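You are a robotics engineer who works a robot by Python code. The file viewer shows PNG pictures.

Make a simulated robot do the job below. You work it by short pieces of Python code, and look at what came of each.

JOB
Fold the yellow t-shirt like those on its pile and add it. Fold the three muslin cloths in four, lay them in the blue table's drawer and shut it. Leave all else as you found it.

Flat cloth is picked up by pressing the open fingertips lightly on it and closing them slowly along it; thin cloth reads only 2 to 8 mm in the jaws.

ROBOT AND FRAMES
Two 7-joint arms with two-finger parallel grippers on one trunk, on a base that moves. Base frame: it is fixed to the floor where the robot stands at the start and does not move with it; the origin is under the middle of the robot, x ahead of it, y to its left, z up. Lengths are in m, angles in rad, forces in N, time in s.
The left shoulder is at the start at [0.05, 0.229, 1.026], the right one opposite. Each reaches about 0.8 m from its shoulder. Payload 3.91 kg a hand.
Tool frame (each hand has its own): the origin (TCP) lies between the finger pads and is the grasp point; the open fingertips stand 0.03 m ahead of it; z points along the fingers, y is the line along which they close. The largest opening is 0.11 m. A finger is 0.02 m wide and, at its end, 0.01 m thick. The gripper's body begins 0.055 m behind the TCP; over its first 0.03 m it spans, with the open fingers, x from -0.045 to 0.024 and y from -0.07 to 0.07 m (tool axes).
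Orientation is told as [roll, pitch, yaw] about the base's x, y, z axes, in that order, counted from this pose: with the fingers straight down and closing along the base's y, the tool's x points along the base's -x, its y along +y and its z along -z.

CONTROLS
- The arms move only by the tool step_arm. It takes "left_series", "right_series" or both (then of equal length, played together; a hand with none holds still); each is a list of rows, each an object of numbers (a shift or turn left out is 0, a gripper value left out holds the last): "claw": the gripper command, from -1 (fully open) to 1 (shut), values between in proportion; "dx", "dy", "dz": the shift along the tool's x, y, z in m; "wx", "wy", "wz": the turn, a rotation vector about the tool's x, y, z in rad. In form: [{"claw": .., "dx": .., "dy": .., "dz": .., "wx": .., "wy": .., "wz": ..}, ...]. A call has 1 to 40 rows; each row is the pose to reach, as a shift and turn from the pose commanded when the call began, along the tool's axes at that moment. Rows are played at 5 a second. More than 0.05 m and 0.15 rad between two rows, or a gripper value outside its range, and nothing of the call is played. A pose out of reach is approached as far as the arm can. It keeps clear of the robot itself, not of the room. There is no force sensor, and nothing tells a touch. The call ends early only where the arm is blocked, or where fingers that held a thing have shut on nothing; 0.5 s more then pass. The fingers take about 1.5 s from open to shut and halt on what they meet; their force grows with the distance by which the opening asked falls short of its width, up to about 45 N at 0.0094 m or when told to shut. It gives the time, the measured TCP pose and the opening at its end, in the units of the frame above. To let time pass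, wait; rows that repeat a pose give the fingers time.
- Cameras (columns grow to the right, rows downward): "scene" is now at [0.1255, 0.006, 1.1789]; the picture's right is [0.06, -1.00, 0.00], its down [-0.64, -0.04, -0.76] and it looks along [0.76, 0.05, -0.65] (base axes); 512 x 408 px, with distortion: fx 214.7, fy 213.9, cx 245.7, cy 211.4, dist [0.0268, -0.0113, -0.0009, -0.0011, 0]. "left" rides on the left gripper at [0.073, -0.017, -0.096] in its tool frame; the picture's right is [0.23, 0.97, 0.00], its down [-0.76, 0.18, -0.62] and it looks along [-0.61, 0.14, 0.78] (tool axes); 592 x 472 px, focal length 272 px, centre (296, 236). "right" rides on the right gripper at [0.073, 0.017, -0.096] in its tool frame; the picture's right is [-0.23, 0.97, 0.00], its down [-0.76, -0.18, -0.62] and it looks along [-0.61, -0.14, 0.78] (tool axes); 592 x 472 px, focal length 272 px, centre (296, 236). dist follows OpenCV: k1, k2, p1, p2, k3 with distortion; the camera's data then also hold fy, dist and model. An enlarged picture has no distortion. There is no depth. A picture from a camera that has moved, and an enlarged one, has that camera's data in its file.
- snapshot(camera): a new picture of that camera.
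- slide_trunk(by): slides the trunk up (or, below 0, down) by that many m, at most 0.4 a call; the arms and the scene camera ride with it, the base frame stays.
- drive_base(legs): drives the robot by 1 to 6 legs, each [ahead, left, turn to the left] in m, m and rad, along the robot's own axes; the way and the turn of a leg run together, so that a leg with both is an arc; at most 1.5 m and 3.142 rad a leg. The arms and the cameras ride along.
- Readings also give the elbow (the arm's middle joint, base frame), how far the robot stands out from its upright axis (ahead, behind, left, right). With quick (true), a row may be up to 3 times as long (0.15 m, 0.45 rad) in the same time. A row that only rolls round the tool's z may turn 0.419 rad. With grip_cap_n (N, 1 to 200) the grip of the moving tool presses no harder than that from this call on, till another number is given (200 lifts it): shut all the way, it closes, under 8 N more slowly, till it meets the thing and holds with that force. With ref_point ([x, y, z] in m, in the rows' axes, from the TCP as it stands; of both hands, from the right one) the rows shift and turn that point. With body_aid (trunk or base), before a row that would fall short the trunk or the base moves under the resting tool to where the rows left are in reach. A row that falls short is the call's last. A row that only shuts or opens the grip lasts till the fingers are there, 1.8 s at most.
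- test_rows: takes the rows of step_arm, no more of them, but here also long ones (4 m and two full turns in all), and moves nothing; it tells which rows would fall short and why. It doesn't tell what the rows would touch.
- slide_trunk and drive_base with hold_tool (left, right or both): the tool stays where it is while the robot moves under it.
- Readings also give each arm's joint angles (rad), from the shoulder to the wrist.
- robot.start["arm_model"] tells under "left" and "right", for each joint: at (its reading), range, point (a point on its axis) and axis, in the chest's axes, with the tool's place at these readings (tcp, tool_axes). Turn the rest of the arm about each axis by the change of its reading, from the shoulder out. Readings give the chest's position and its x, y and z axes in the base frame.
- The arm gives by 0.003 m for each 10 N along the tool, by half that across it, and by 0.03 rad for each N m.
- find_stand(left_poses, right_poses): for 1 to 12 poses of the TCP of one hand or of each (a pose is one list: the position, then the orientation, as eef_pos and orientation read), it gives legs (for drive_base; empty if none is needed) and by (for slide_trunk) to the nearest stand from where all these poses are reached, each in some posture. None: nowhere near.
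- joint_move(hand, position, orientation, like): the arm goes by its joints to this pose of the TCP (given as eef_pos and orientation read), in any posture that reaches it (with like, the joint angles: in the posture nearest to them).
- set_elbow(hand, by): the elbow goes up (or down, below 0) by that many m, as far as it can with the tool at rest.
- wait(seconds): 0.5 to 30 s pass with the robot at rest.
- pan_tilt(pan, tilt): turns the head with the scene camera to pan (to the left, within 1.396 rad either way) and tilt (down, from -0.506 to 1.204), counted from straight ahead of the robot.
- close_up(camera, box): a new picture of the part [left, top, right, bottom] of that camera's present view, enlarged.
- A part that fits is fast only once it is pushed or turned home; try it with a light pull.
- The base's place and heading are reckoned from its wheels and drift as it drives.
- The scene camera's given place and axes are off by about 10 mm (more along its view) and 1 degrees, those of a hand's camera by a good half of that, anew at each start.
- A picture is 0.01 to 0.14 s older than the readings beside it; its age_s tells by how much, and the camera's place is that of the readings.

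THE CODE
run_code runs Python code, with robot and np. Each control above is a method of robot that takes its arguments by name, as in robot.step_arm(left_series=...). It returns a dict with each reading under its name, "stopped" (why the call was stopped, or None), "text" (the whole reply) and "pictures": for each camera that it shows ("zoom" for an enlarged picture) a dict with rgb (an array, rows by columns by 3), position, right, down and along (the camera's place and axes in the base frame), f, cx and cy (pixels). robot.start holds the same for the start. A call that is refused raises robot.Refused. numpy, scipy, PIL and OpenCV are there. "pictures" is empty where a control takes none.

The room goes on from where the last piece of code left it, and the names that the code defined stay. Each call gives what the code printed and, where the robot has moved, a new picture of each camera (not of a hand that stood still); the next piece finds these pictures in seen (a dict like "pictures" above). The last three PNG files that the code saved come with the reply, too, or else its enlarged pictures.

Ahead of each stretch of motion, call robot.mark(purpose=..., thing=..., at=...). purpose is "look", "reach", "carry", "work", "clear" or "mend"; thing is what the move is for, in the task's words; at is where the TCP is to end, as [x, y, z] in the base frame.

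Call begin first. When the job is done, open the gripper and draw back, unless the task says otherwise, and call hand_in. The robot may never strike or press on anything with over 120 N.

Request:
begin()

```text
The code runs in /workdir/runs/start0.
t: 0.0
left_eef_pos: [0.4848, 0.3099, 0.8976]
left_orientation: [-0.001, 0.007, -0.002]
left_gripper_width: 0.11
left_joint angles: [1.686, 0.981, -1.536, 1.628, -1.494, 1.7, -2.489]
left_elbow: [0.238, 0.4751, 1.049]
right_eef_pos: [0.4588, -0.116, 0.8516]
right_orientation: [-0.002, -0.004, 0.002]
right_gripper_width: 0.11
right_joint angles: [1.461, 0.569, -1.382, 1.742, -1.646, 1.714, -1.988]
right_elbow: [0.32, -0.38, 1.0001]
trunk travel left (down, up): [-0.246, 0.257]
robot x, y, heading: [-0.0006, -0.0019, 0.003]
stands out: [0.53, 0.3, 0.54, 0.44]
chest position: [0.0, 0.0001, 1.0266]
chest axes: [[1.0, 0.0, 0.0], [0.0, 1.0, 0.0], [0.0, 0.0, 1.0]]
head pan, tilt: [0.061, 0.702]
at 0 s; pictures: scene, right, left
```

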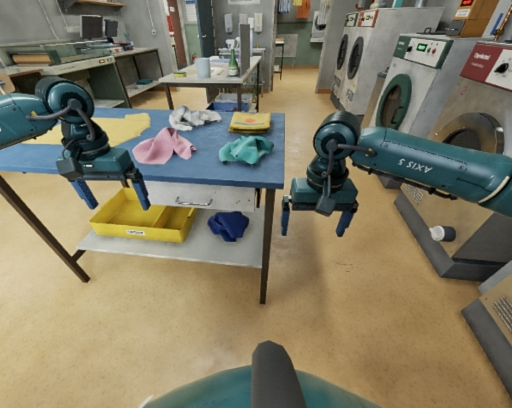

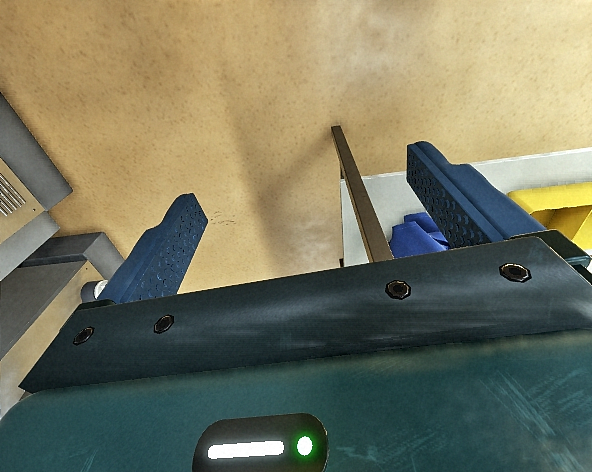

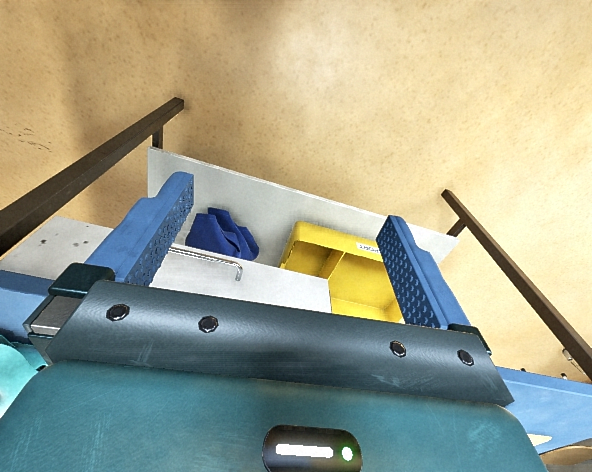

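```python
import json
print(robot.start.keys())
for k,v in robot.start['pictures'].items():
    print(k,{a:(b if a!='rgb' else b.shape) for a,b in v.items()})
print(json.dumps(robot.start['arm_model'],default=str))
from PIL import Image
def sv(p,name,s=1):
    im=Image.fromarray(np.asarray(p['rgb'] if isinstance(p,dict) else p).astype(np.uint8))
    if s!=1: im=im.resize((int(im.width*s),int(im.height*s)),Image.LANCZOS)
    im.save(name)
r=robot.close_up(camera='scene',box=[120,80,300,220]); sv(r['pictures']['zoom'],'a.png')
print(r['text'])
r=robot.close_up(camera='scene',box=[0,80,180,220]); sv(r['pictures']['zoom'],'b.png')
r=robot.close_up(camera='scene',box=[215,100,285,150]); sv(r['pictures']['zoom'],'c.png')
```

```text
dict_keys(['stopped', 'text', 't', 'left_eef_pos', 'left_orientation', 'left_gripper_width', 'left_joint angles', 'left_elbow', 'right_eef_pos', 'right_orientation', 'right_gripper_width', 'right_joint angles', 'right_elbow', 'trunk travel left (down, up)', 'robot x, y, heading', 'stands out', 'chest position', 'chest axes', 'head pan, tilt', 'pictures', 'arm_model'])
scene {'position': array([0.1255, 0.006 , 1.1789]), 'right': array([ 0.0614, -0.9981,  0.    ]), 'down': array([-0.6442, -0.0396, -0.7638]), 'along': array([ 0.7624,  0.0469, -0.6454]), 'f': 214.7, 'cx': 245.7, 'cy': 211.4, 'fy': 213.9, 'dist': array([ 0.0268, -0.0113, -0.0009, -0.0011,  0.    ]), 'model': 'radial', 'age_s': 0.096, 'rgb': (408, 512, 3)}
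right {'position': array([ 0.3861, -0.0984,  0.947 ]), 'right': array([ 0.2247,  0.9744, -0.0029]), 'down': array([ 0.7606, -0.1736,  0.6256]), 'along': array([ 0.6091, -0.1429, -0.7802]), 'f': 271.6, 'cx': 296.0, 'cy': 236.0, 'age_s': 0.086, 'rgb': (472, 592, 3)}
left {'position': array([0.4122, 0.2941, 0.9938]), 'right': array([-2.259e-01,  9.741e-01, -8.000e-04]), 'down': array([0.7664, 0.1783, 0.6171]), 'along': array([ 0.6013,  0.1389, -0.7869]), 'f': 271.6, 'cx': 296.0, 'cy': 236.0, 'age_s': 0.085, 'rgb': (472, 592, 3)}
{"left": {"at": [1.68512, 0.98035, -1.53676, 1.62909, -1.49435, 1.69978, -2.48814], "range": [[-1.15192, 2.96706], [-0.40143, 2.56563], [-2.56563, 2.56563], [0.03491, 2.51327], [-2.86234, 2.86234], [-2.00713, 2.00713], [-3.00197, 3.00197]], "point": [[0.05, 0.1646, 0.0], [0.05, 0.229, 0.0], [0.1014, 0.3063, 0.0059], [0.2379, 0.4754, 0.0223], [0.3255, 0.4333, 0.0356], [0.4861, 0.3102, 0.0611], [0.4857, 0.3101, 0.0061]], "axis": [[0.0, -1.0, 0.0], [-0.1141, 0.0, 0.9935], [-0.5531, -0.8307, -0.0635], [0.1421, -0.019, -0.9897], [-0.7873, 0.6039, -0.1246], [0.6091, 0.7931, -0.0049], [0.0062, 0.0015, 1.0]], "slides": [false, false, false, false, false, false, false], "tcp": [0.4849, 0.3099, -0.1289], "tool_axes": [[-1.0, 0.0016, 0.0062], [0.0016, 1.0, -0.0015], [-0.0062, -0.0015, -1.0]]}, "right": {"at": [1.46067, 0.56985, -1.38178, 1.74097, -1.64515, 1.71444, -1.98706], "range": [[-1.15192, 2.96706], [-0.40143, 2.56563], [-2.56563, 2.56563], [0.03491, 2.51327], [-2.86234, 2.86234], [-2.00713, 2.00713], [-3.00197, 3.00197]], "point": [[0.05, -0.1646, 0.0], [0.05, -0.229, 0.0], [0.1278, -0.2792, -0.0086], [0.3204, -0.3797, -0.0261], [0.3769, -0.3005, -0.0138], [0.458, -0.1156, 0.0152], [0.4582, -0.1157, -0.0398]], "axis": [[0.0, -1.0, 0.0], [-0.1099, 0.0,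 -0.9939], [0.8369, -0.5395, -0.0925], [0.0071, -0.1583, 0.9874], [0.3976, 0.9064, 0.1424], [-0.9155, 0.4023, -0.0042], [0.0035, -0.0024, -1.0]], "slides": [false, false, false, false, false, false, false], "tcp": [0.4587, -0.1161, -0.1748], "tool_axes": [[-1.0, -0.0023, -0.0035], [-0.0023, 1.0, -0.0024], [0.0035, -0.0024, -1.0]]}}
2.86 times; it has an f, cx and cy of its own
at 0 s; pictures: a.png, b.png, c.png
```

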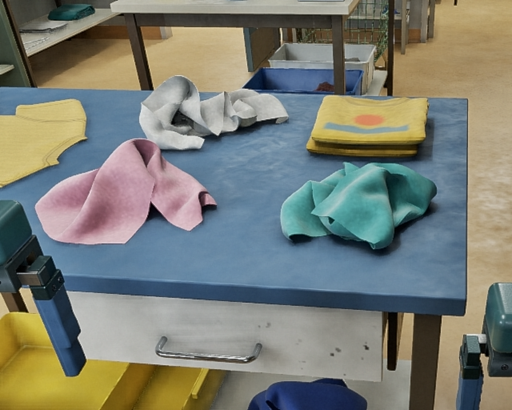

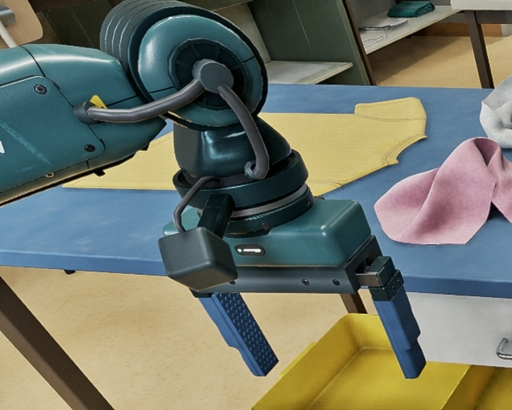

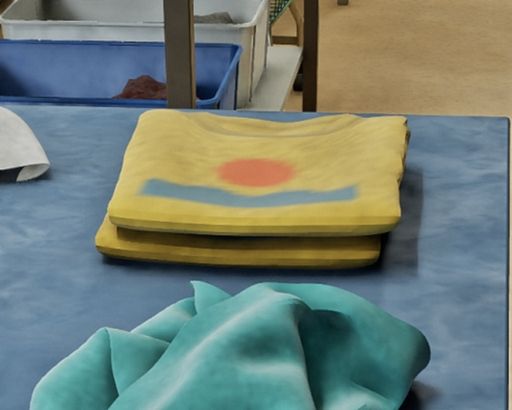

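```python
import cv2
from scipy.spatial.transform import Rotation as Rot
def ray(p,u,v):
    f=p['f']; fy=p.get('fy',f)
    if p.get('dist') is not None and np.any(p['dist']):
        K=np.array([[f,0,p['cx']],[0,fy,p['cy']],[0,0,1.]])
        x,y=cv2.undistortPoints(np.array([[[u,v]]],float),K,np.array(p['dist'],float))[0,0]
    else:
        x=(u-p['cx'])/f; y=(v-p['cy'])/fy
    d=x*np.array(p['right'])+y*np.array(p['down'])+np.array(p['along'])
    return np.array(p['position'],float), d/np.linalg.norm(d)
def onz(p,u,v,z):
    o,d=ray(p,u,v); return o+d*(z-o[2])/d[2]
def proj(p,X):
    X=np.atleast_2d(np.array(X,float))-np.array(p['position'])
    c=np.stack([X@np.array(p['right']),X@np.array(p['down']),X@np.array(p['along'])],1)
    x=c[:,0]/c[:,2]; y=c[:,1]/c[:,2]
    f=p['f']; fy=p.get('fy',f)
    if p.get('dist') is not None and np.any(p['dist']):
        k1,k2,p1,p2,k3=p['dist']; r2=x*x+y*y; g=1+k1*r2+k2*r2*r2+k3*r2**3
        x,y=x*g+2*p1*x*y+p2*(r2+2*x*x), y*g+p1*(r2+2*y*y)+2*p2*x*y
    return np.stack([f*x+p['cx'],fy*y+p['cy']],1)
def tri(obs):
    A=np.zeros((3,3)); b=np.zeros(3); rs=[]
    for p,u,v in obs:
        o,d=ray(p,u,v); M=np.eye(3)-np.outer(d,d); A+=M; b+=M@o; rs.append((o,M))
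    X=np.linalg.solve(A,b)
    return X,[float(np.linalg.norm(M@(X-o))) for o,M in rs]
np.set_printoptions(precision=4,suppress=True)
S0=robot.start['pictures']
print('foot',onz(S0['scene'],263,303,0), onz(S0['left'],181,102,0), onz(S0['right'],336,127,0))
print('foot L',onz(S0['scene'],85,281,0), onz(S0['left'],447,192,0))
for z in (0.7,0.72,0.75,0.78,0.8):
    print(z,onz(S0['scene'],283.5,183,z),onz(S0['scene'],284.5,113,z),onz(S0['scene'],0,165,z))
sv(S0['scene'],'a.png',2.5); sv(S0['left'],'b.png',2)
```

```text
foot [ 0.7231 -0.0551  0.    ] [ 0.7026 -0.0352  0.    ] [ 0.6954 -0.0339 -0.    ]
foot L [0.8002 1.0254 0.    ] [0.8059 1.0239 0.    ]
0.7 [ 0.8812 -0.1026  0.7   ] [ 1.851  -0.1791  0.7   ] [0.9474 1.1698 0.7   ]
0.72 [ 0.8496 -0.0981  0.72  ] [ 1.7789 -0.1713  0.72  ] [0.913  1.1212 0.72  ]
0.75 [ 0.8023 -0.0913  0.75  ] [ 1.6708 -0.1597  0.75  ] [0.8616 1.0483 0.75  ]
0.78 [ 0.7549 -0.0845  0.78  ] [ 1.5627 -0.1481  0.78  ] [0.8101 0.9754 0.78  ]
0.8 [ 0.7234 -0.0799  0.8   ] [ 1.4907 -0.1404  0.8   ] [0.7757 0.9268 0.8   ]
at 0 s; pictures: a.png, b.png
```

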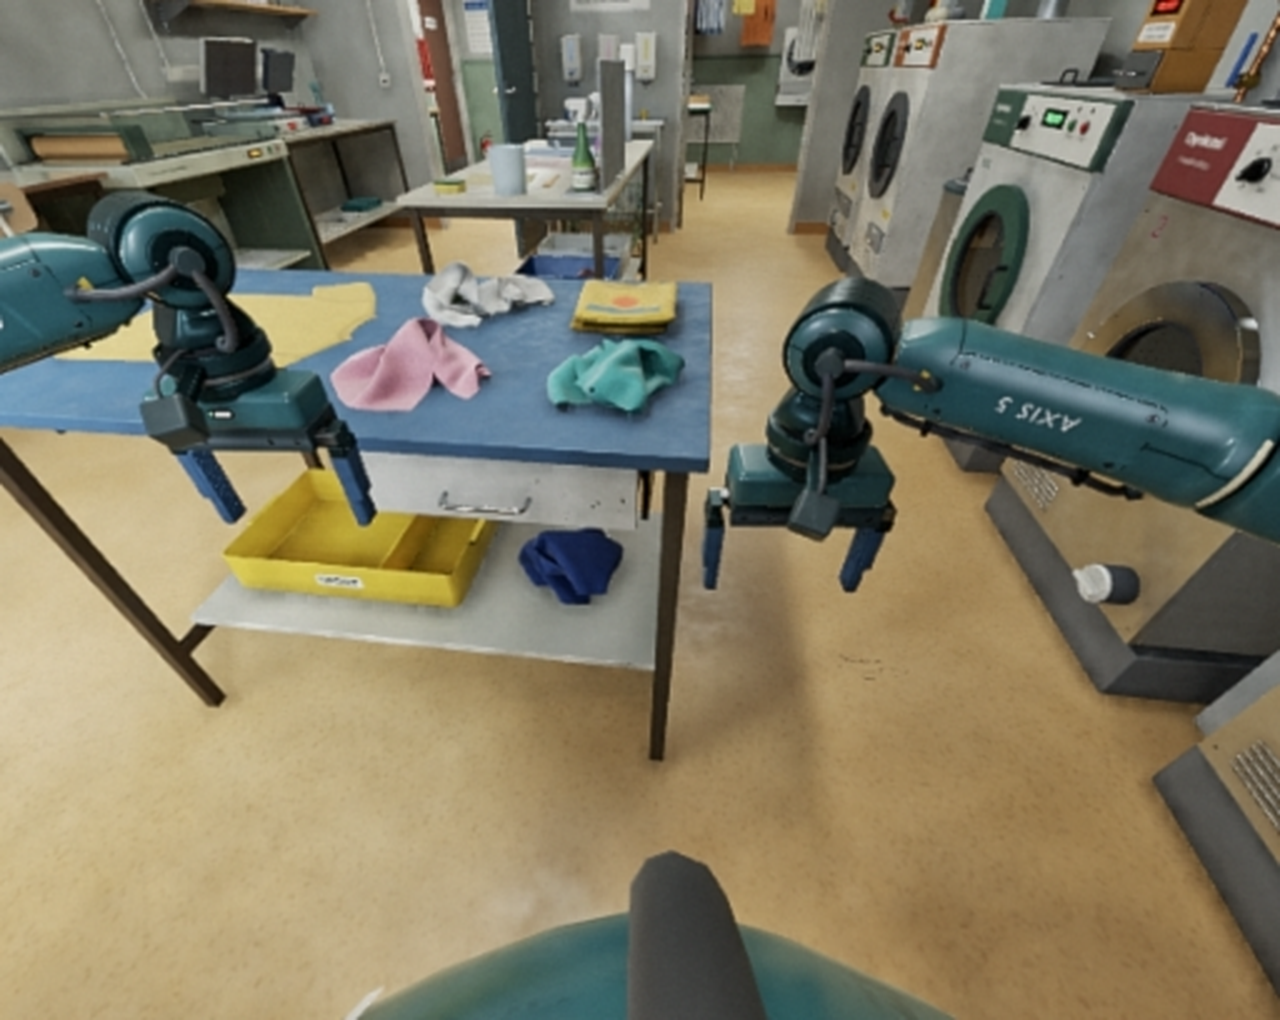

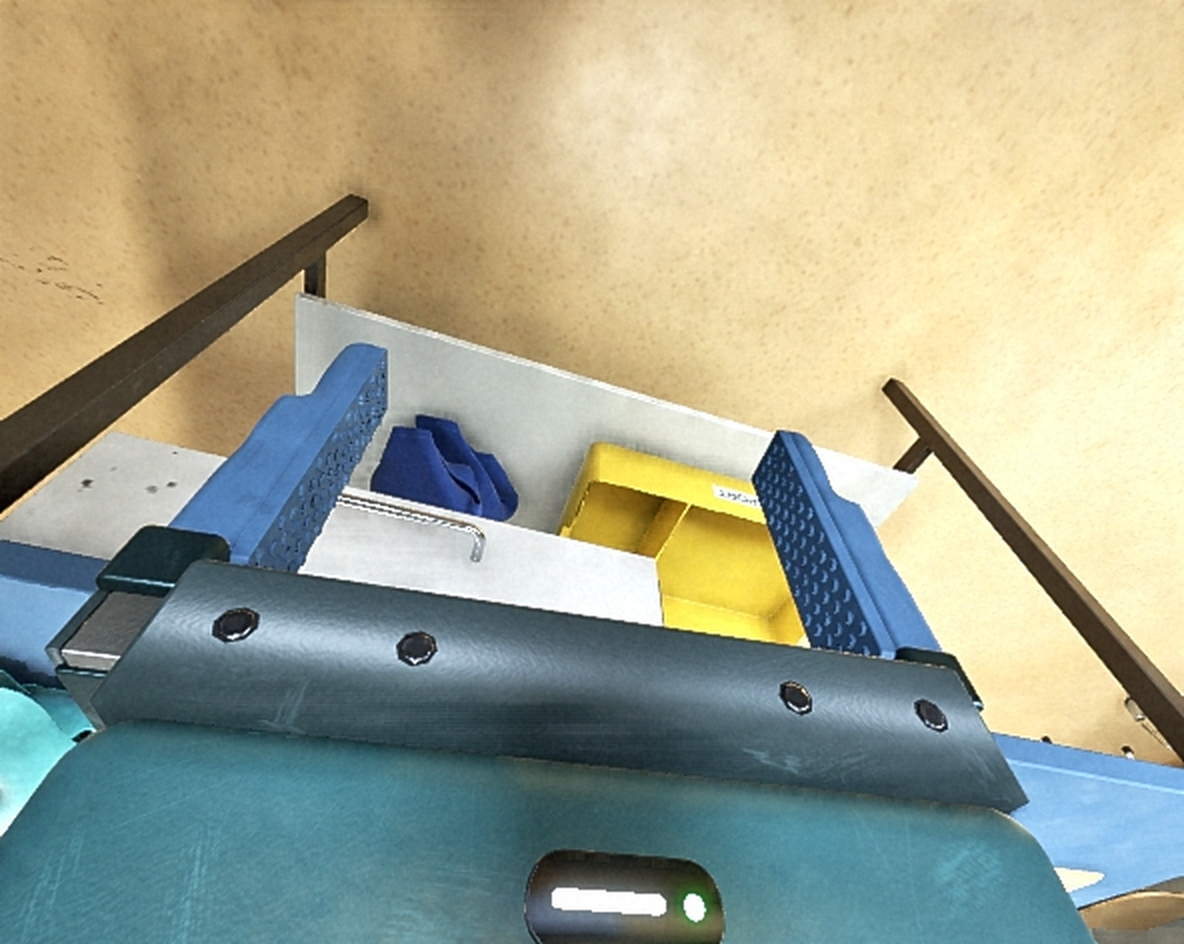

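```python
robot.mark(purpose='look',thing='the table with the shirt and cloths',at=[0.485,0.31,1.147])
r=robot.slide_trunk(by=0.25); print(r['text'])
r=robot.pan_tilt(pan=0.40,tilt=0.62); print(r['text'])
S1=robot.snapshot(camera='scene')['pictures']['scene']
sv(S1,'a.png',2.5)
```

```text
t: 3.6
left_eef_pos: [0.4848, 0.3098, 1.1467]
left_orientation: [-0.001, 0.007, -0.002]
left_gripper_width: 0.11
left_joint angles: [1.688, 0.981, -1.541, 1.63, -1.492, 1.698, -2.487]
left_elbow: [0.238, 0.476, 1.2991]
right_eef_pos: [0.4588, -0.1158, 1.1006]
right_orientation: [-0.002, -0.004, 0.002]
right_gripper_width: 0.11
right_joint angles: [1.456, 0.569, -1.377, 1.74, -1.648, 1.717, -1.988]
right_elbow: [0.3199, -0.38, 1.2489]
trunk travel left (down, up): [-0.496, 0.007]
robot x, y, heading: [-0.0006, -0.0019, 0.003]
stands out: [0.53, 0.3, 0.54, 0.44]
chest position: [0.0001, -0.0001, 1.2759]
chest axes: [[1.0, 0.0, -0.0001], [0.0, 1.0, 0.0], [0.0001, 0.0, 1.0]]
head pan, tilt: [0.061, 0.702]
t: 4.8
left_eef_pos: [0.4847, 0.3097, 1.1472]
left_orientation: [-0.002, 0.005, -0.002]
left_gripper_width: 0.11
left_joint angles: [1.689, 0.981, -1.541, 1.63, -1.492, 1.698, -2.487]
left_elbow: [0.238, 0.4751, 1.2991]
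right_eef_pos: [0.4589, -0.1164, 1.1011]
right_orientation: [-0.002, -0.004, 0.002]
right_gripper_width: 0.11
right_joint angles: [1.457, 0.569, -1.377, 1.74, -1.648, 1.717, -1.988]
right_elbow: [0.3199, -0.38, 1.2489]
trunk travel left (down, up): [-0.496, 0.007]
robot x, y, heading: [-0.0006, -0.0019, 0.003]
stands out: [0.53, 0.3, 0.54, 0.44]
chest position: [-0.0, -0.0001, 1.2759]
chest axes: [[1.0, 0.0, 0.0], [0.0, 1.0, 0.0], [0.0, 0.0, 1.0]]
head pan, tilt: [0.398, 0.618]
at 5 s; pictures: scene, right, left, a.png
```

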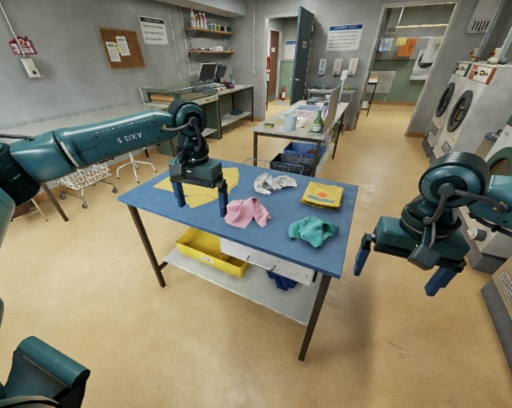

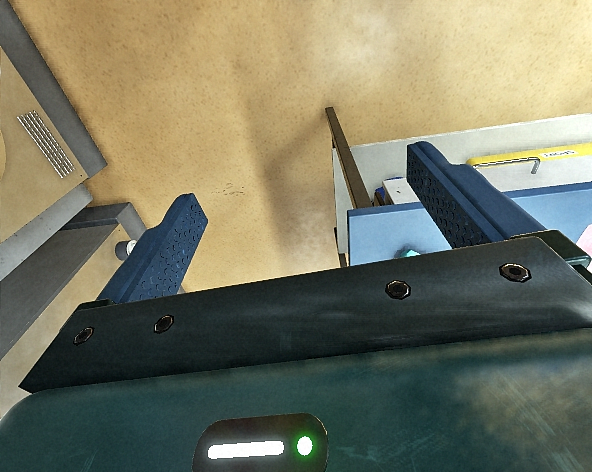

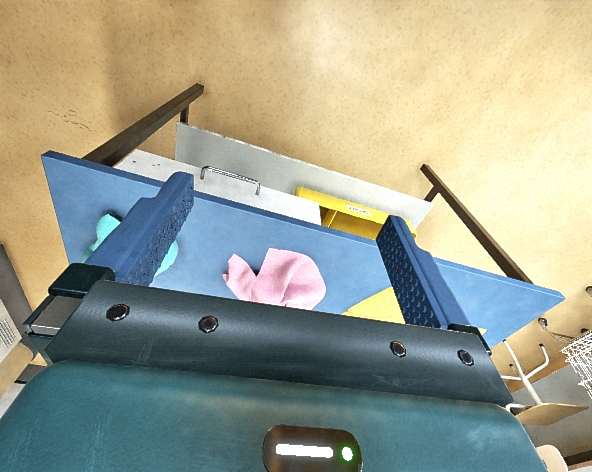

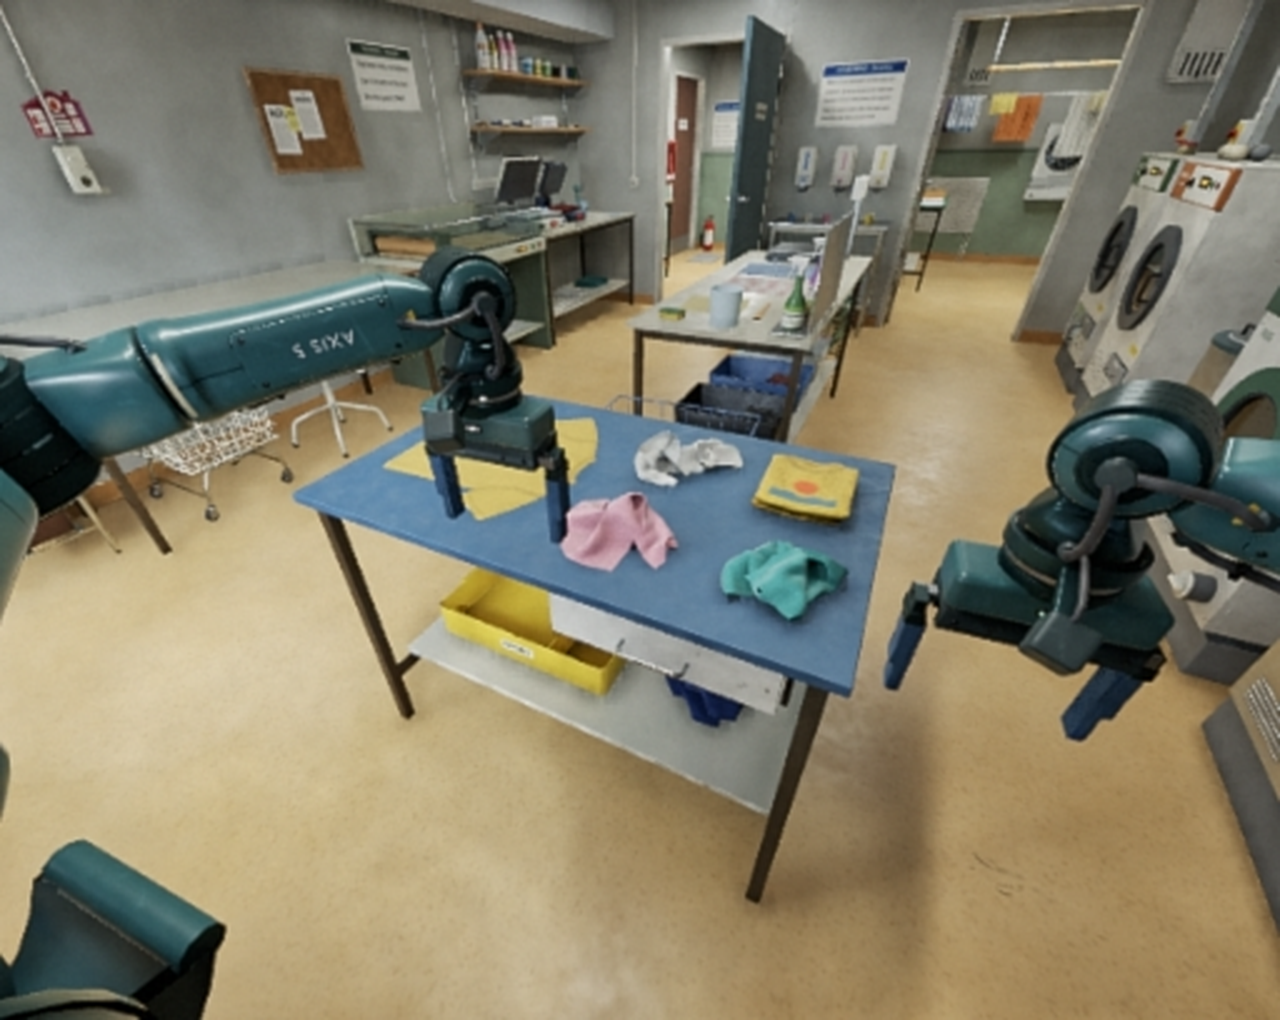

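```python
P1=dict(seen)
def zoom(cam,box,name=None,s=2):
    p=robot.close_up(camera=cam,box=[int(b) for b in box])['pictures']['zoom']
    if name: sv(p,name,s)
    return p
Zp=zoom('scene',[285,170,365,234],'a.png')
Zs=zoom('scene',[135,140,255,236],'b.png')
Zc=zoom('scene',[210,160,360,280],'c.png')
print('FR',tri([(S0['scene'],283.5,183),(S1,851/2.5,686/2.5),(P1['left'],41,155),(P1['right'],347,210)]))
print('BR',tri([(S0['scene'],284.5,113),(S1,895/2.5,464/2.5)]))
print('FL',tri([(S1,295/2.5,494/2.5),(P1['left'],565,297)]))
```

```text
FR (array([ 0.6625, -0.0701,  0.8316]), [0.006087019728438915, 0.018133741161313728, 0.009489585432191748, 0.020900352120317458])
BR (array([ 1.4275, -0.1349,  0.8177]), [0.0012773362775055418, 0.0012773362775055537])
FL (array([0.8037, 1.109 , 0.7856]), [0.004037316097912397, 0.004037316097912505])
at 5 s; pictures: a.png, b.png, c.png
```

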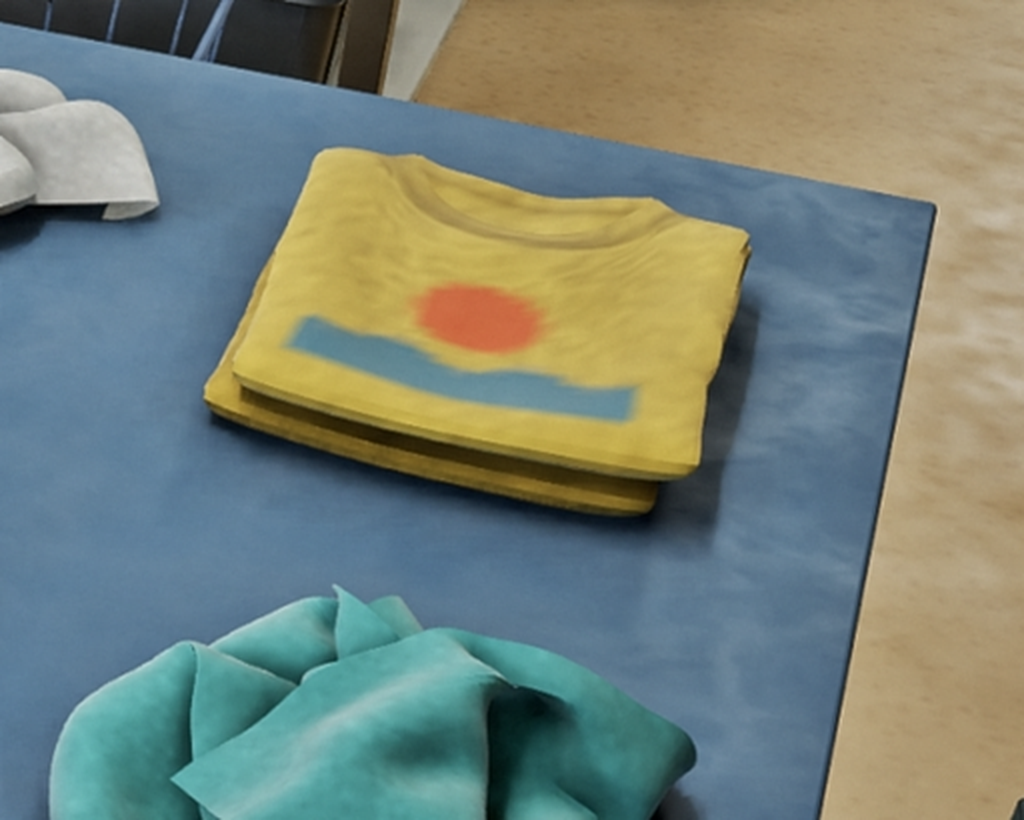

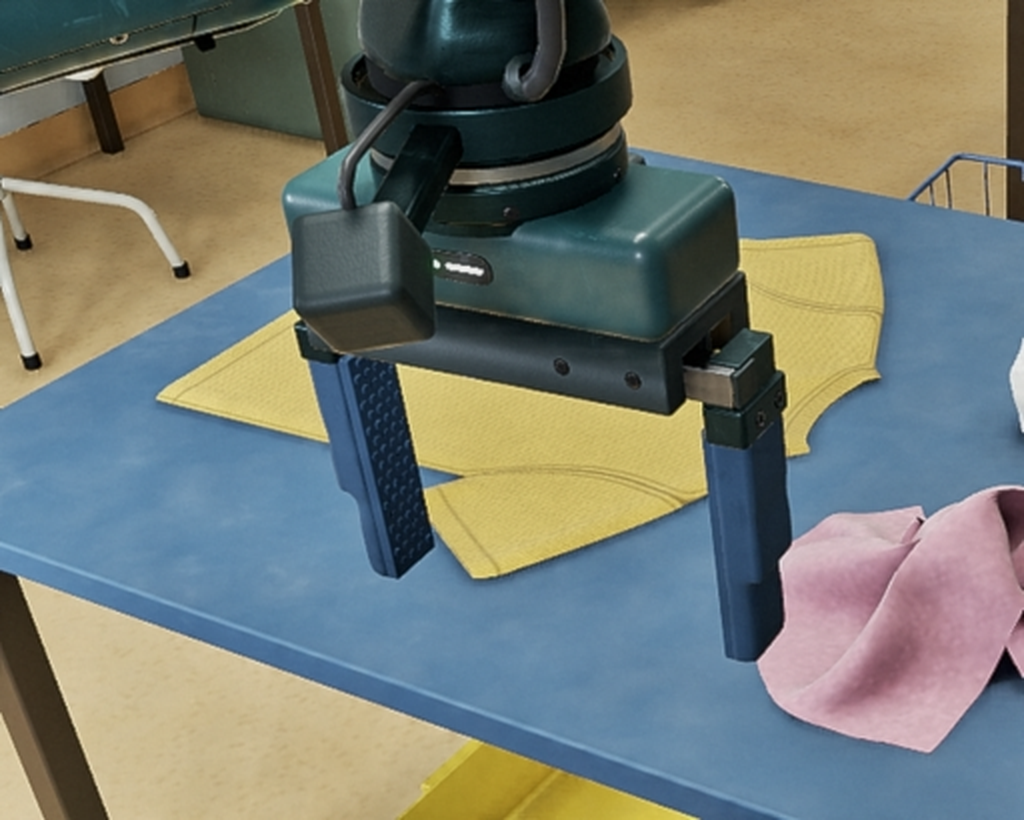

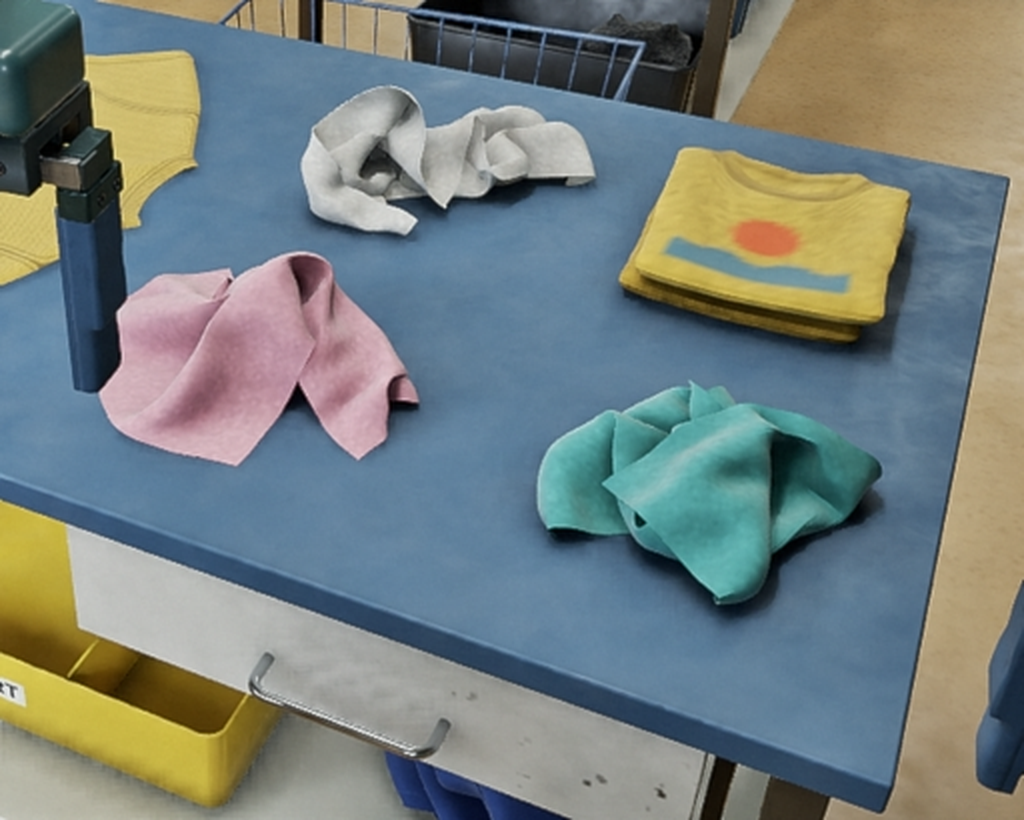

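```python
def topview(p,z,x0,x1,y0,y1,res=0.001,name=None,grid=0.05,lab=0.1):
    # rows: x from x1 (top) to x0 ; cols: y from y1 (left) to y0
    xs=np.arange(x1,x0,-res); ys=np.arange(y1,y0,-res)
    X,Y=np.meshgrid(xs,ys,indexing='ij')
    P=np.stack([X.ravel(),Y.ravel(),np.full(X.size,z)],1)
    uv=proj(p,P).reshape(X.shape+(2,)).astype(np.float32)
    im=cv2.remap(np.asarray(p['rgb']).astype(np.uint8),uv[...,0],uv[...,1],cv2.INTER_CUBIC)
    raw=im.copy()
    if grid:
        ov=im.copy()
        for x in np.arange(np.ceil(x0/grid)*grid,x1,grid):
            r=int(round((x1-x)/res)); cv2.line(ov,(0,r),(im.shape[1],r),(255,255,255),1)
        for y in np.arange(np.ceil(y0/grid)*grid,y1,grid):
            c=int(round((y1-y)/res)); cv2.line(ov,(c,0),(c,im.shape[0]),(255,255,255),1)
        im=cv2.addWeighted(im,0.75,ov,0.25,0)
        for x in np.arange(np.ceil(x0/lab)*lab,x1,lab):
            r=int(round((x1-x)/res)); cv2.putText(im,'%.2f'%x,(2,r+4),0,0.45,(255,0,0),1,cv2.LINE_AA)
        for y in np.arange(np.ceil(y0/lab)*lab,y1,lab):
            c=int(round((y1-y)/res)); cv2.putText(im,'%.2f'%y,(c-16,12),0,0.45,(255,0,0),1,cv2.LINE_AA)
    if name: sv(im,name)
    return im,raw
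Zall=zoom('scene',[110,110,370,317])
topview(Zall,0.82,0.6,1.6,-0.25,1.2,0.0012,'a.png')
print(onz(Zp,235/2,372/2,0.86),onz(Zp,700/2,460/2,0.86),onz(Zp,748/2,235/2,0.86),onz(Zp,320/2,150/2,0.86))
zoom('scene',[335,232,415,310],'b.png');zoom('scene',[160,155,240,225],'c.png')
```

```text
[1.0797 0.129  0.86  ] [ 1.0851 -0.0439  0.86  ] [ 1.2754 -0.0524  0.86  ] [1.2834 0.129  0.86  ]
at 5 s; pictures: a.png, b.png, c.png
```

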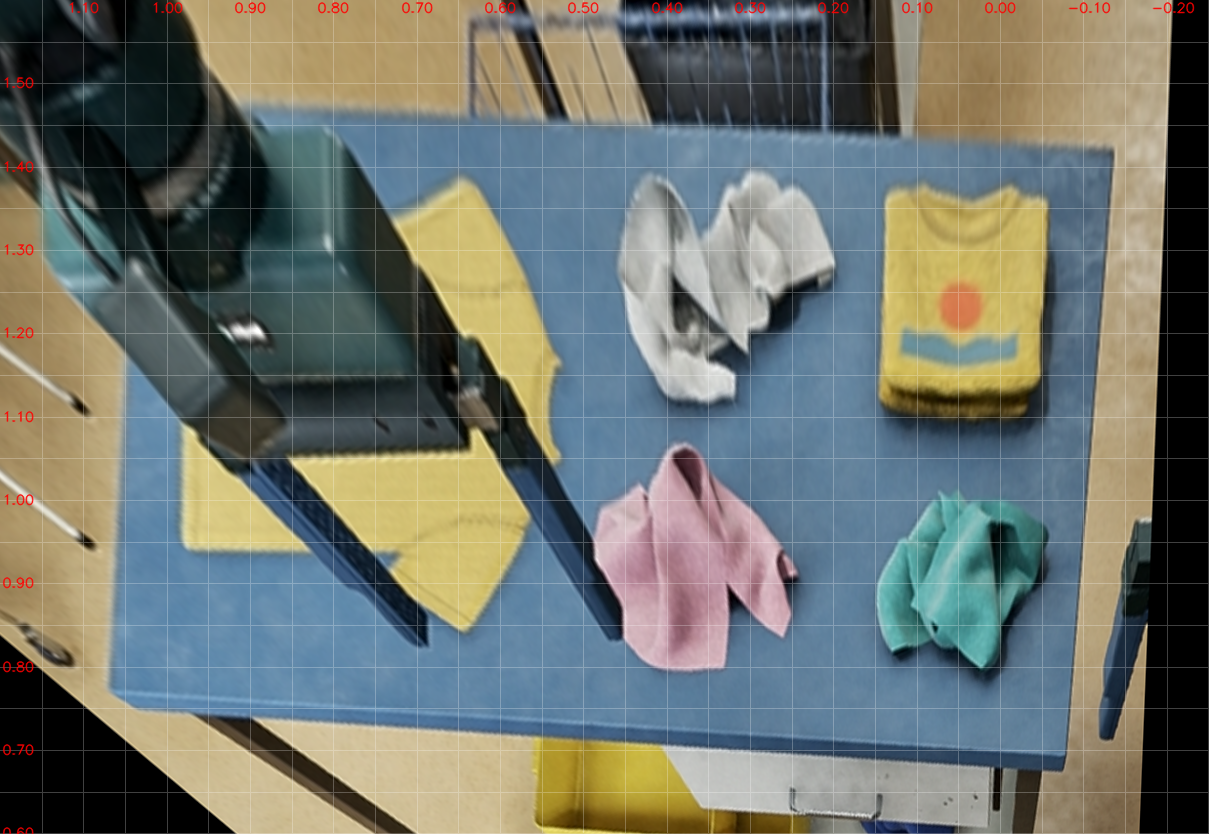

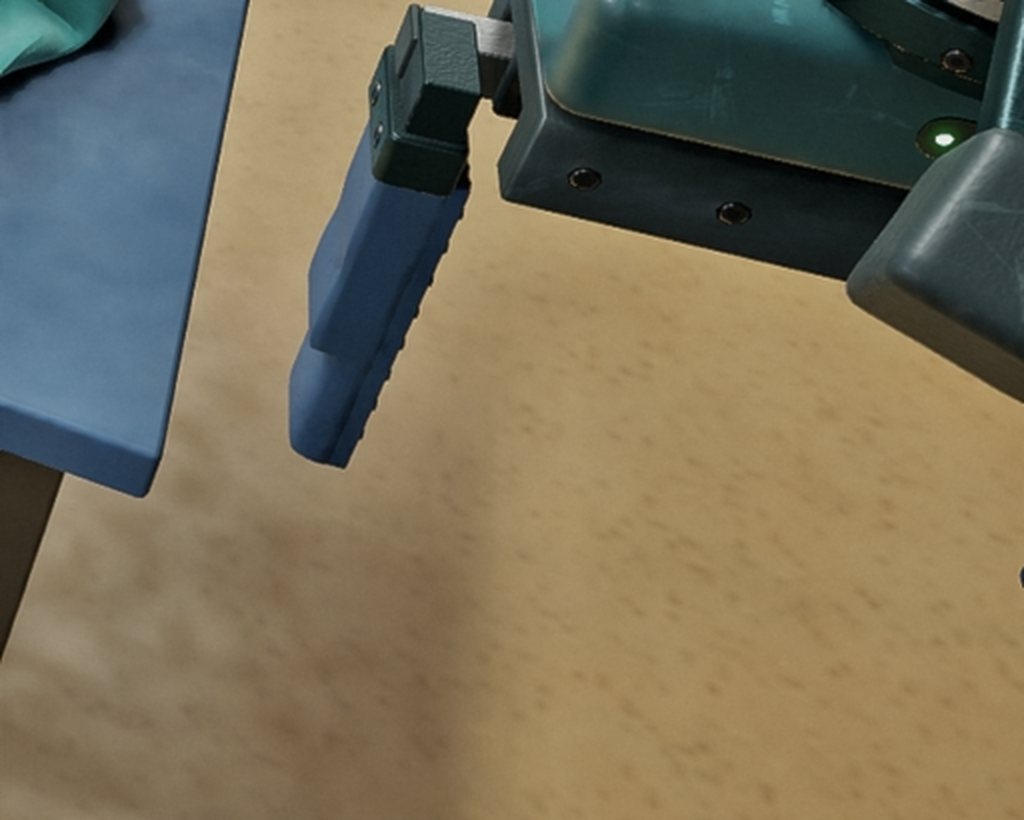

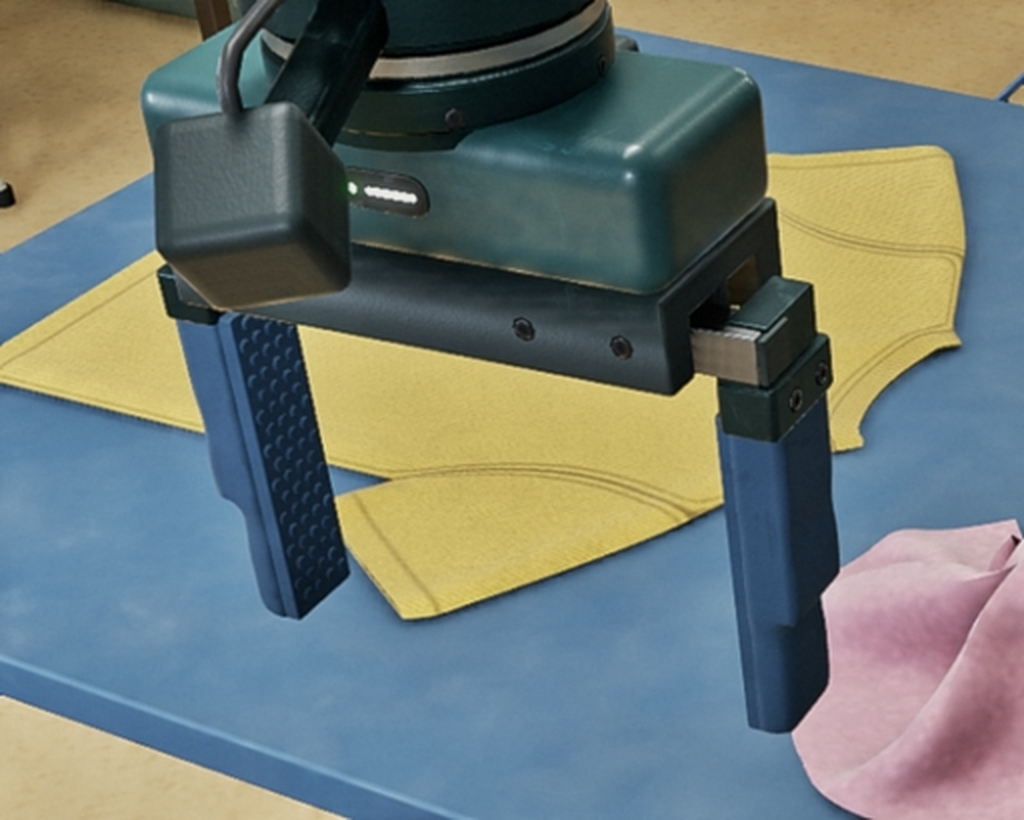

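```python
AM=robot.start['arm_model']
R0=np.diag([-1.,1,-1])
def o2R(o): return Rot.from_euler('xyz',o).as_matrix()@R0
def R2o(R): return Rot.from_matrix(R@R0.T).as_euler('xyz')
def fk(h,q,allp=False):
    m=AM[h]; R=np.eye(3); t=np.zeros(3); pts=[]; axs=[]
    for i in range(7):
        a=np.array(m['axis'][i]); a=a/np.linalg.norm(a); p=np.array(m['point'][i])
        pts.append(R@p+t); axs.append(R@a)
        Ri=Rot.from_rotvec(a*(q[i]-m['at'][i])).as_matrix()
        t=R@(p-Ri@p)+t; R=R@Ri
    P=R@np.array(m['tcp'])+t; T=R@np.array(m['tool_axes']).T
    return (P,T,np.array(pts),np.array(axs)) if allp else (P,T)
def ik(h,P,T,q0=None,it=120,marg=0.03):
    m=AM[h]; lo,hi=np.array(m['range']).T; lo=lo+marg; hi=hi-marg
    q=np.array(m['at'] if q0 is None else q0,float)
    for _ in range(it):
        p,t,pts,axs=fk(h,q,True)
        e=np.r_[P-p,0.3*Rot.from_matrix(T@t.T).as_rotvec()]
        if np.linalg.norm(e)<3e-4: break
        J=np.vstack([np.cross(axs,p-pts).T,0.3*axs.T])
        for k in range(3):
            dq=J.T@np.linalg.solve(J@J.T+4e-4*np.eye(6),e)
            bad=((q<=lo+1e-9)&(dq<0))|((q>=hi-1e-9)&(dq>0))
            if not bad.any(): break
            J=J.copy(); J[:,bad]=0
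        n=np.abs(dq).max()
        if n>0.25: dq*=0.25/n
        q=np.clip(q+dq,lo,hi)
    return q,np.linalg.norm(e)
print(o2R([-0.001,0.007,-0.002]).T)
for dz in (-0.42,-0.34,-0.27,-0.2):
  for pitch in (0,-0.3,-0.6):
    out=[]
    for yaw in (0,1.57,-1.57):
        T=Rot.from_euler('y',pitch).as_matrix()@o2R([0,0,yaw]); ok=[];q=None
        q,_=ik('left',np.array([0.45,0.229,dz]),T)
        for x in np.arange(0.2,0.85,0.02):
            q2,e=ik('left',np.array([x,0.229,dz]),T,q,it=50)
            if e<1e-3: ok.append(x)
        out.append((round(min(ok),2),round(max(ok),2)) if ok else None)
    print(dz,pitch,out)
```

```text
[[-1.     0.002  0.007]
 [ 0.002  1.    -0.001]
 [-0.007 -0.001 -1.   ]]
-0.42 0 [(np.float64(0.2), np.float64(0.6)), (np.float64(0.2), np.float64(0.6)), (np.float64(0.2), np.float64(0.24))]
-0.42 -0.3 [(np.float64(0.28), np.float64(0.66)), (np.float64(0.28), np.float64(0.66)), (np.float64(0.28), np.float64(0.42))]
-0.42 -0.6 [(np.float64(0.46), np.float64(0.7)), (np.float64(0.46), np.float64(0.7)), (np.float64(0.46), np.float64(0.6))]
-0.34 0 [(np.float64(0.24), np.float64(0.64)), (np.float64(0.24), np.float64(0.64)), None]
-0.34 -0.3 [(np.float64(0.28), np.float64(0.68)), (np.float64(0.28), np.float64(0.68)), (np.float64(0.28), np.float64(0.34))]
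-0.34 -0.6 [(np.float64(0.38), np.float64(0.74)), (np.float64(0.38), np.float64(0.74)), (np.float64(0.38), np.float64(0.56))]
-0.27 0 [(np.float64(0.28), np.float64(0.64)), (np.float64(0.28), np.float64(0.64)), None]
-0.27 -0.3 [(np.float64(0.34), np.float64(0.7)), (np.float64(0.34), np.float64(0.7)), None]
-0.27 -0.6 [(np.float64(0.38), np.float64(0.74)), (np.float64(0.38), np.float64(0.74)), (np.float64(0.38), np.float64(0.5))]
-0.2 0 [(np.float64(0.3), np.float64(0.64)), (np.float64(0.3), np.float64(0.66)), None]
-0.2 -0.3 [(np.float64(0.34), np.float64(0.7)), (np.float64(0.34), np.float64(0.7)), None]
-0.2 -0.6 [(np.float64(0.4), np.float64(0.76)), (np.float64(0.4), np.float64(0.76)), None]
at 5 s; pictures: none, as the robot has not moved
```

```python
robot.mark(purpose='look',thing='the room between the base and the blue table',at=[0.485,0.31,1.147])
r=robot.pan_tilt(pan=0.40,tilt=1.15)
S2=robot.snapshot(camera='scene')['pictures']['scene']
print({k:v for k,v in S2.items() if k!='rgb'})
sv(S2,'a.png',2.5)
```

```text
{'position': array([0.0899, 0.0256, 1.3914]), 'right': array([ 0.3882, -0.9216,  0.    ]), 'down': array([-0.841 , -0.3543, -0.4089]), 'along': array([ 0.3769,  0.1588, -0.9126]), 'f': 214.7, 'cx': 245.7, 'cy': 211.4, 'fy': 213.9, 'dist': array([ 0.0268, -0.0113, -0.0009, -0.0011,  0.    ]), 'model': 'radial', 'age_s': 0.074}
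at 6 s; pictures: scene, a.png
```

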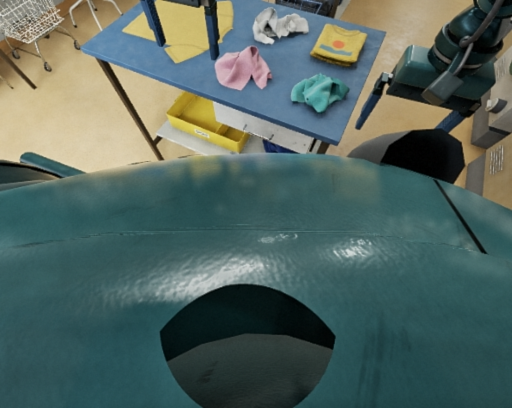

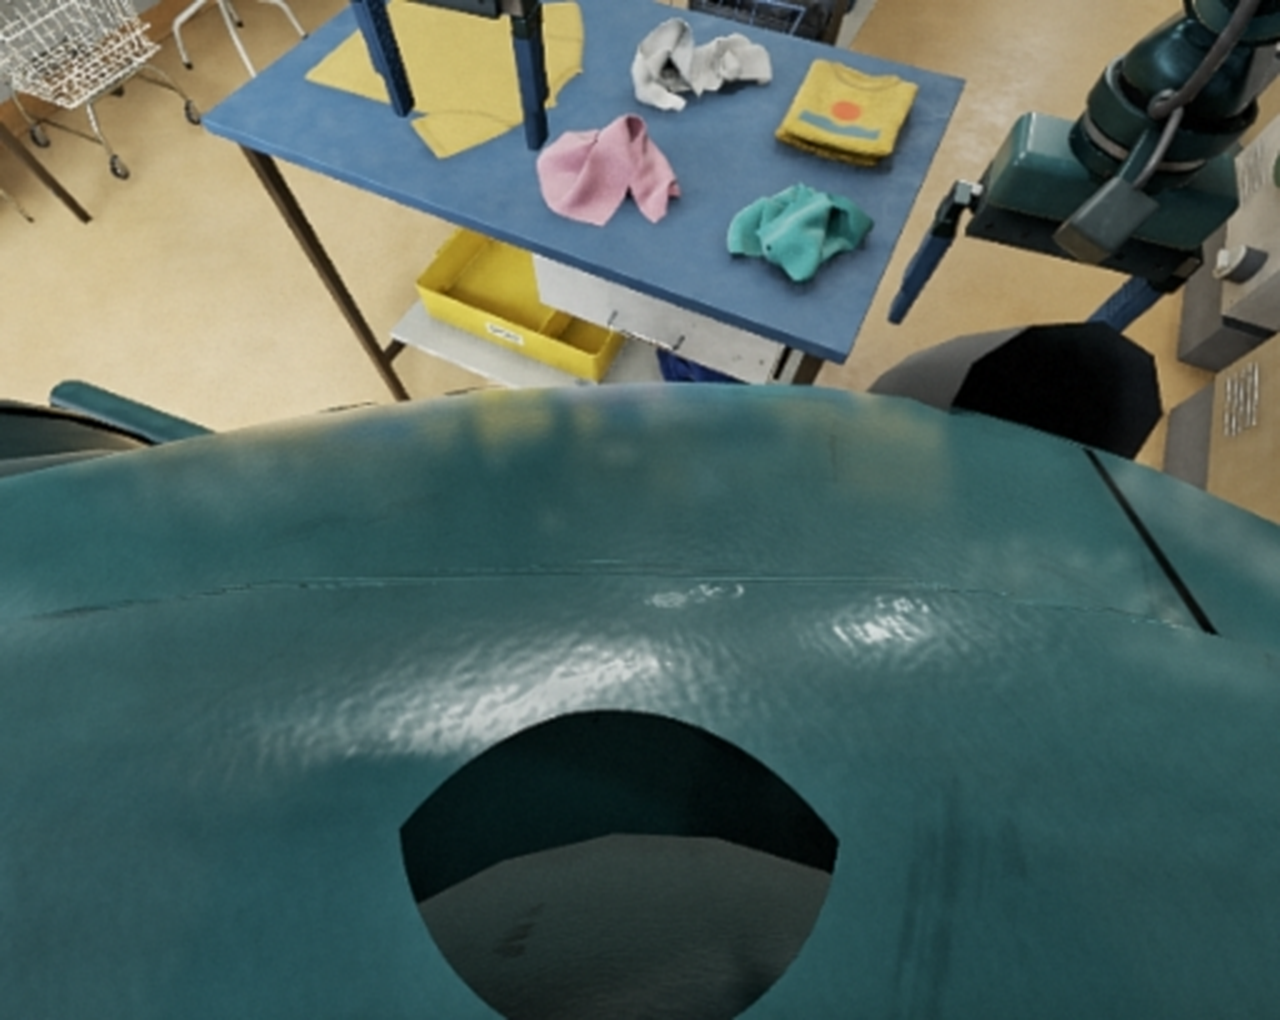

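```python
robot.mark(purpose='look',thing='the floor on the way to the yellow t-shirt',at=[0.485,0.31,1.147])
r=robot.pan_tilt(pan=1.15,tilt=0.55)
S3=robot.snapshot(camera='scene')['pictures']['scene']
sv(S3,'a.png',2)
for uv in [(440,276),(461,312),(395,203),(512,395)]: print(uv,onz(S0['scene'],*uv,0))
```

```text
(440, 276) [ 0.9682 -1.1517  0.    ]
(461, 312) [ 0.7421 -1.1259  0.    ]
(395, 203) [ 1.7131 -1.2191  0.    ]
(512, 395) [ 0.3816 -1.1065  0.    ]
at 8 s; pictures: scene, a.png
```

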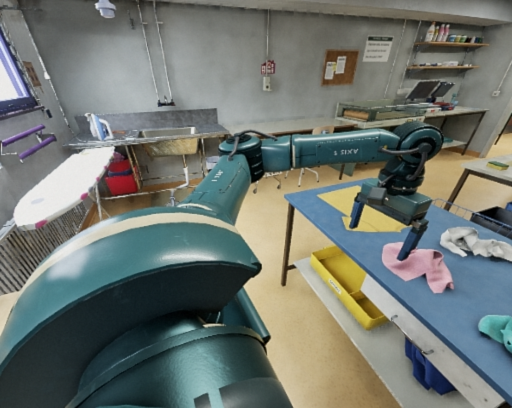

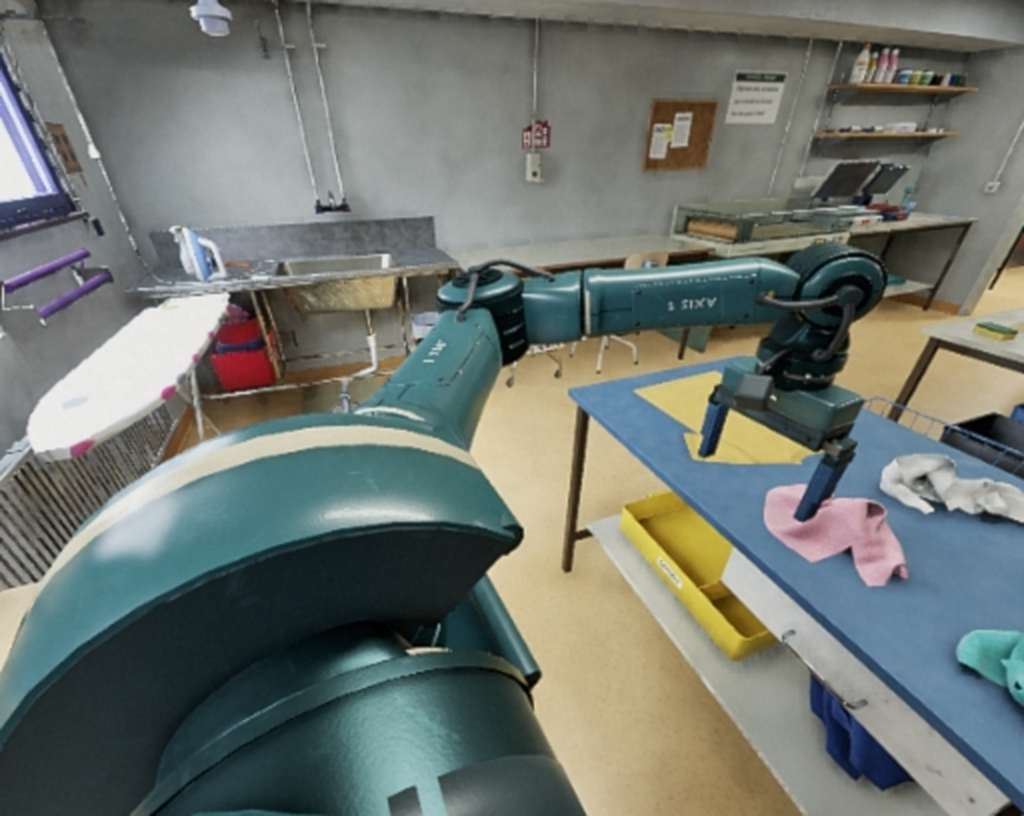

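```python
for uv in [(30,440),(75,457),(170,400),(228,297),(160,300)]: print(uv,onz(S3,uv[0]/2,uv[1]/2,0.87))
print(onz(S3,568/2,572/2,0))
```

```text
(30, 440) [-0.5678  1.3174  0.87  ]
(75, 457) [-0.4499  1.1902  0.87  ]
(170, 400) [-0.3041  1.4171  0.87  ]
(228, 297) [-0.2231  2.5151  0.87  ]
(160, 300) [-0.5043  2.5765  0.87  ]
[0.8407 1.0423 0.    ]
at 8 s; pictures: none, as the robot has not moved
```

```python
ST={}
def upd(r):
    for k,v in r.items():
        if k not in('pictures','text'): ST[k]=v
    return r
upd(r)
def leg_to(x,y,th,frm=None):
    x0,y0,t0=ST['robot x, y, heading'] if frm is None else frm
    d=np.array([[np.cos(t0),np.sin(t0)],[-np.sin(t0),np.cos(t0)]])@np.array([x-x0,y-y0]); a=th-t0
    if abs(a)>1e-4:
        V=np.array([[np.sin(a),-(1-np.cos(a))],[1-np.cos(a),np.sin(a)]])/a
        d=np.linalg.solve(V,d)
    return [float(d[0]),float(d[1]),float(a)]
robot.mark(purpose='reach',thing='yellow t-shirt',at=[0.85,1.08,1.147])
r=upd(robot.pan_tilt(pan=0.0,tilt=0.72))
r=upd(robot.drive_base(legs=[leg_to(0.345,0.81,-0.07)])); print(r['text'])
S4=robot.snapshot(camera='scene')['pictures']['scene']; sv(S4,'a.png',2.5)
```

```text
t: 17.1
left_eef_pos: [0.8582, 1.0822, 1.1475]
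left_orientation: [-0.002, 0.005, -0.082]
left_gripper_width: 0.11
left_joint angles: [1.689, 0.981, -1.541, 1.63, -1.492, 1.698, -2.487]
left_elbow: [0.626, 1.268, 1.299]
right_eef_pos: [0.7982, 0.6597, 1.1015]
right_orientation: [-0.002, -0.003, -0.079]
right_gripper_width: 0.11
right_joint angles: [1.457, 0.569, -1.377, 1.74, -1.648, 1.719, -1.988]
right_elbow: [0.6391, 0.409, 1.249]
trunk travel left (down, up): [-0.496, 0.007]
robot x, y, heading: [0.348, 0.8111, -0.075]
stands out: [0.53, 0.3, 0.54, 0.44]
chest position: [0.3502, 0.8125, 1.2758]
chest axes: [[0.9968, -0.0805, 0.0003], [0.0805, 0.9968, 0.0003], [-0.0003, -0.0003, 1.0]]
head pan, tilt: [0.002, 0.719]
at 17 s; pictures: scene, right, left, a.png
```

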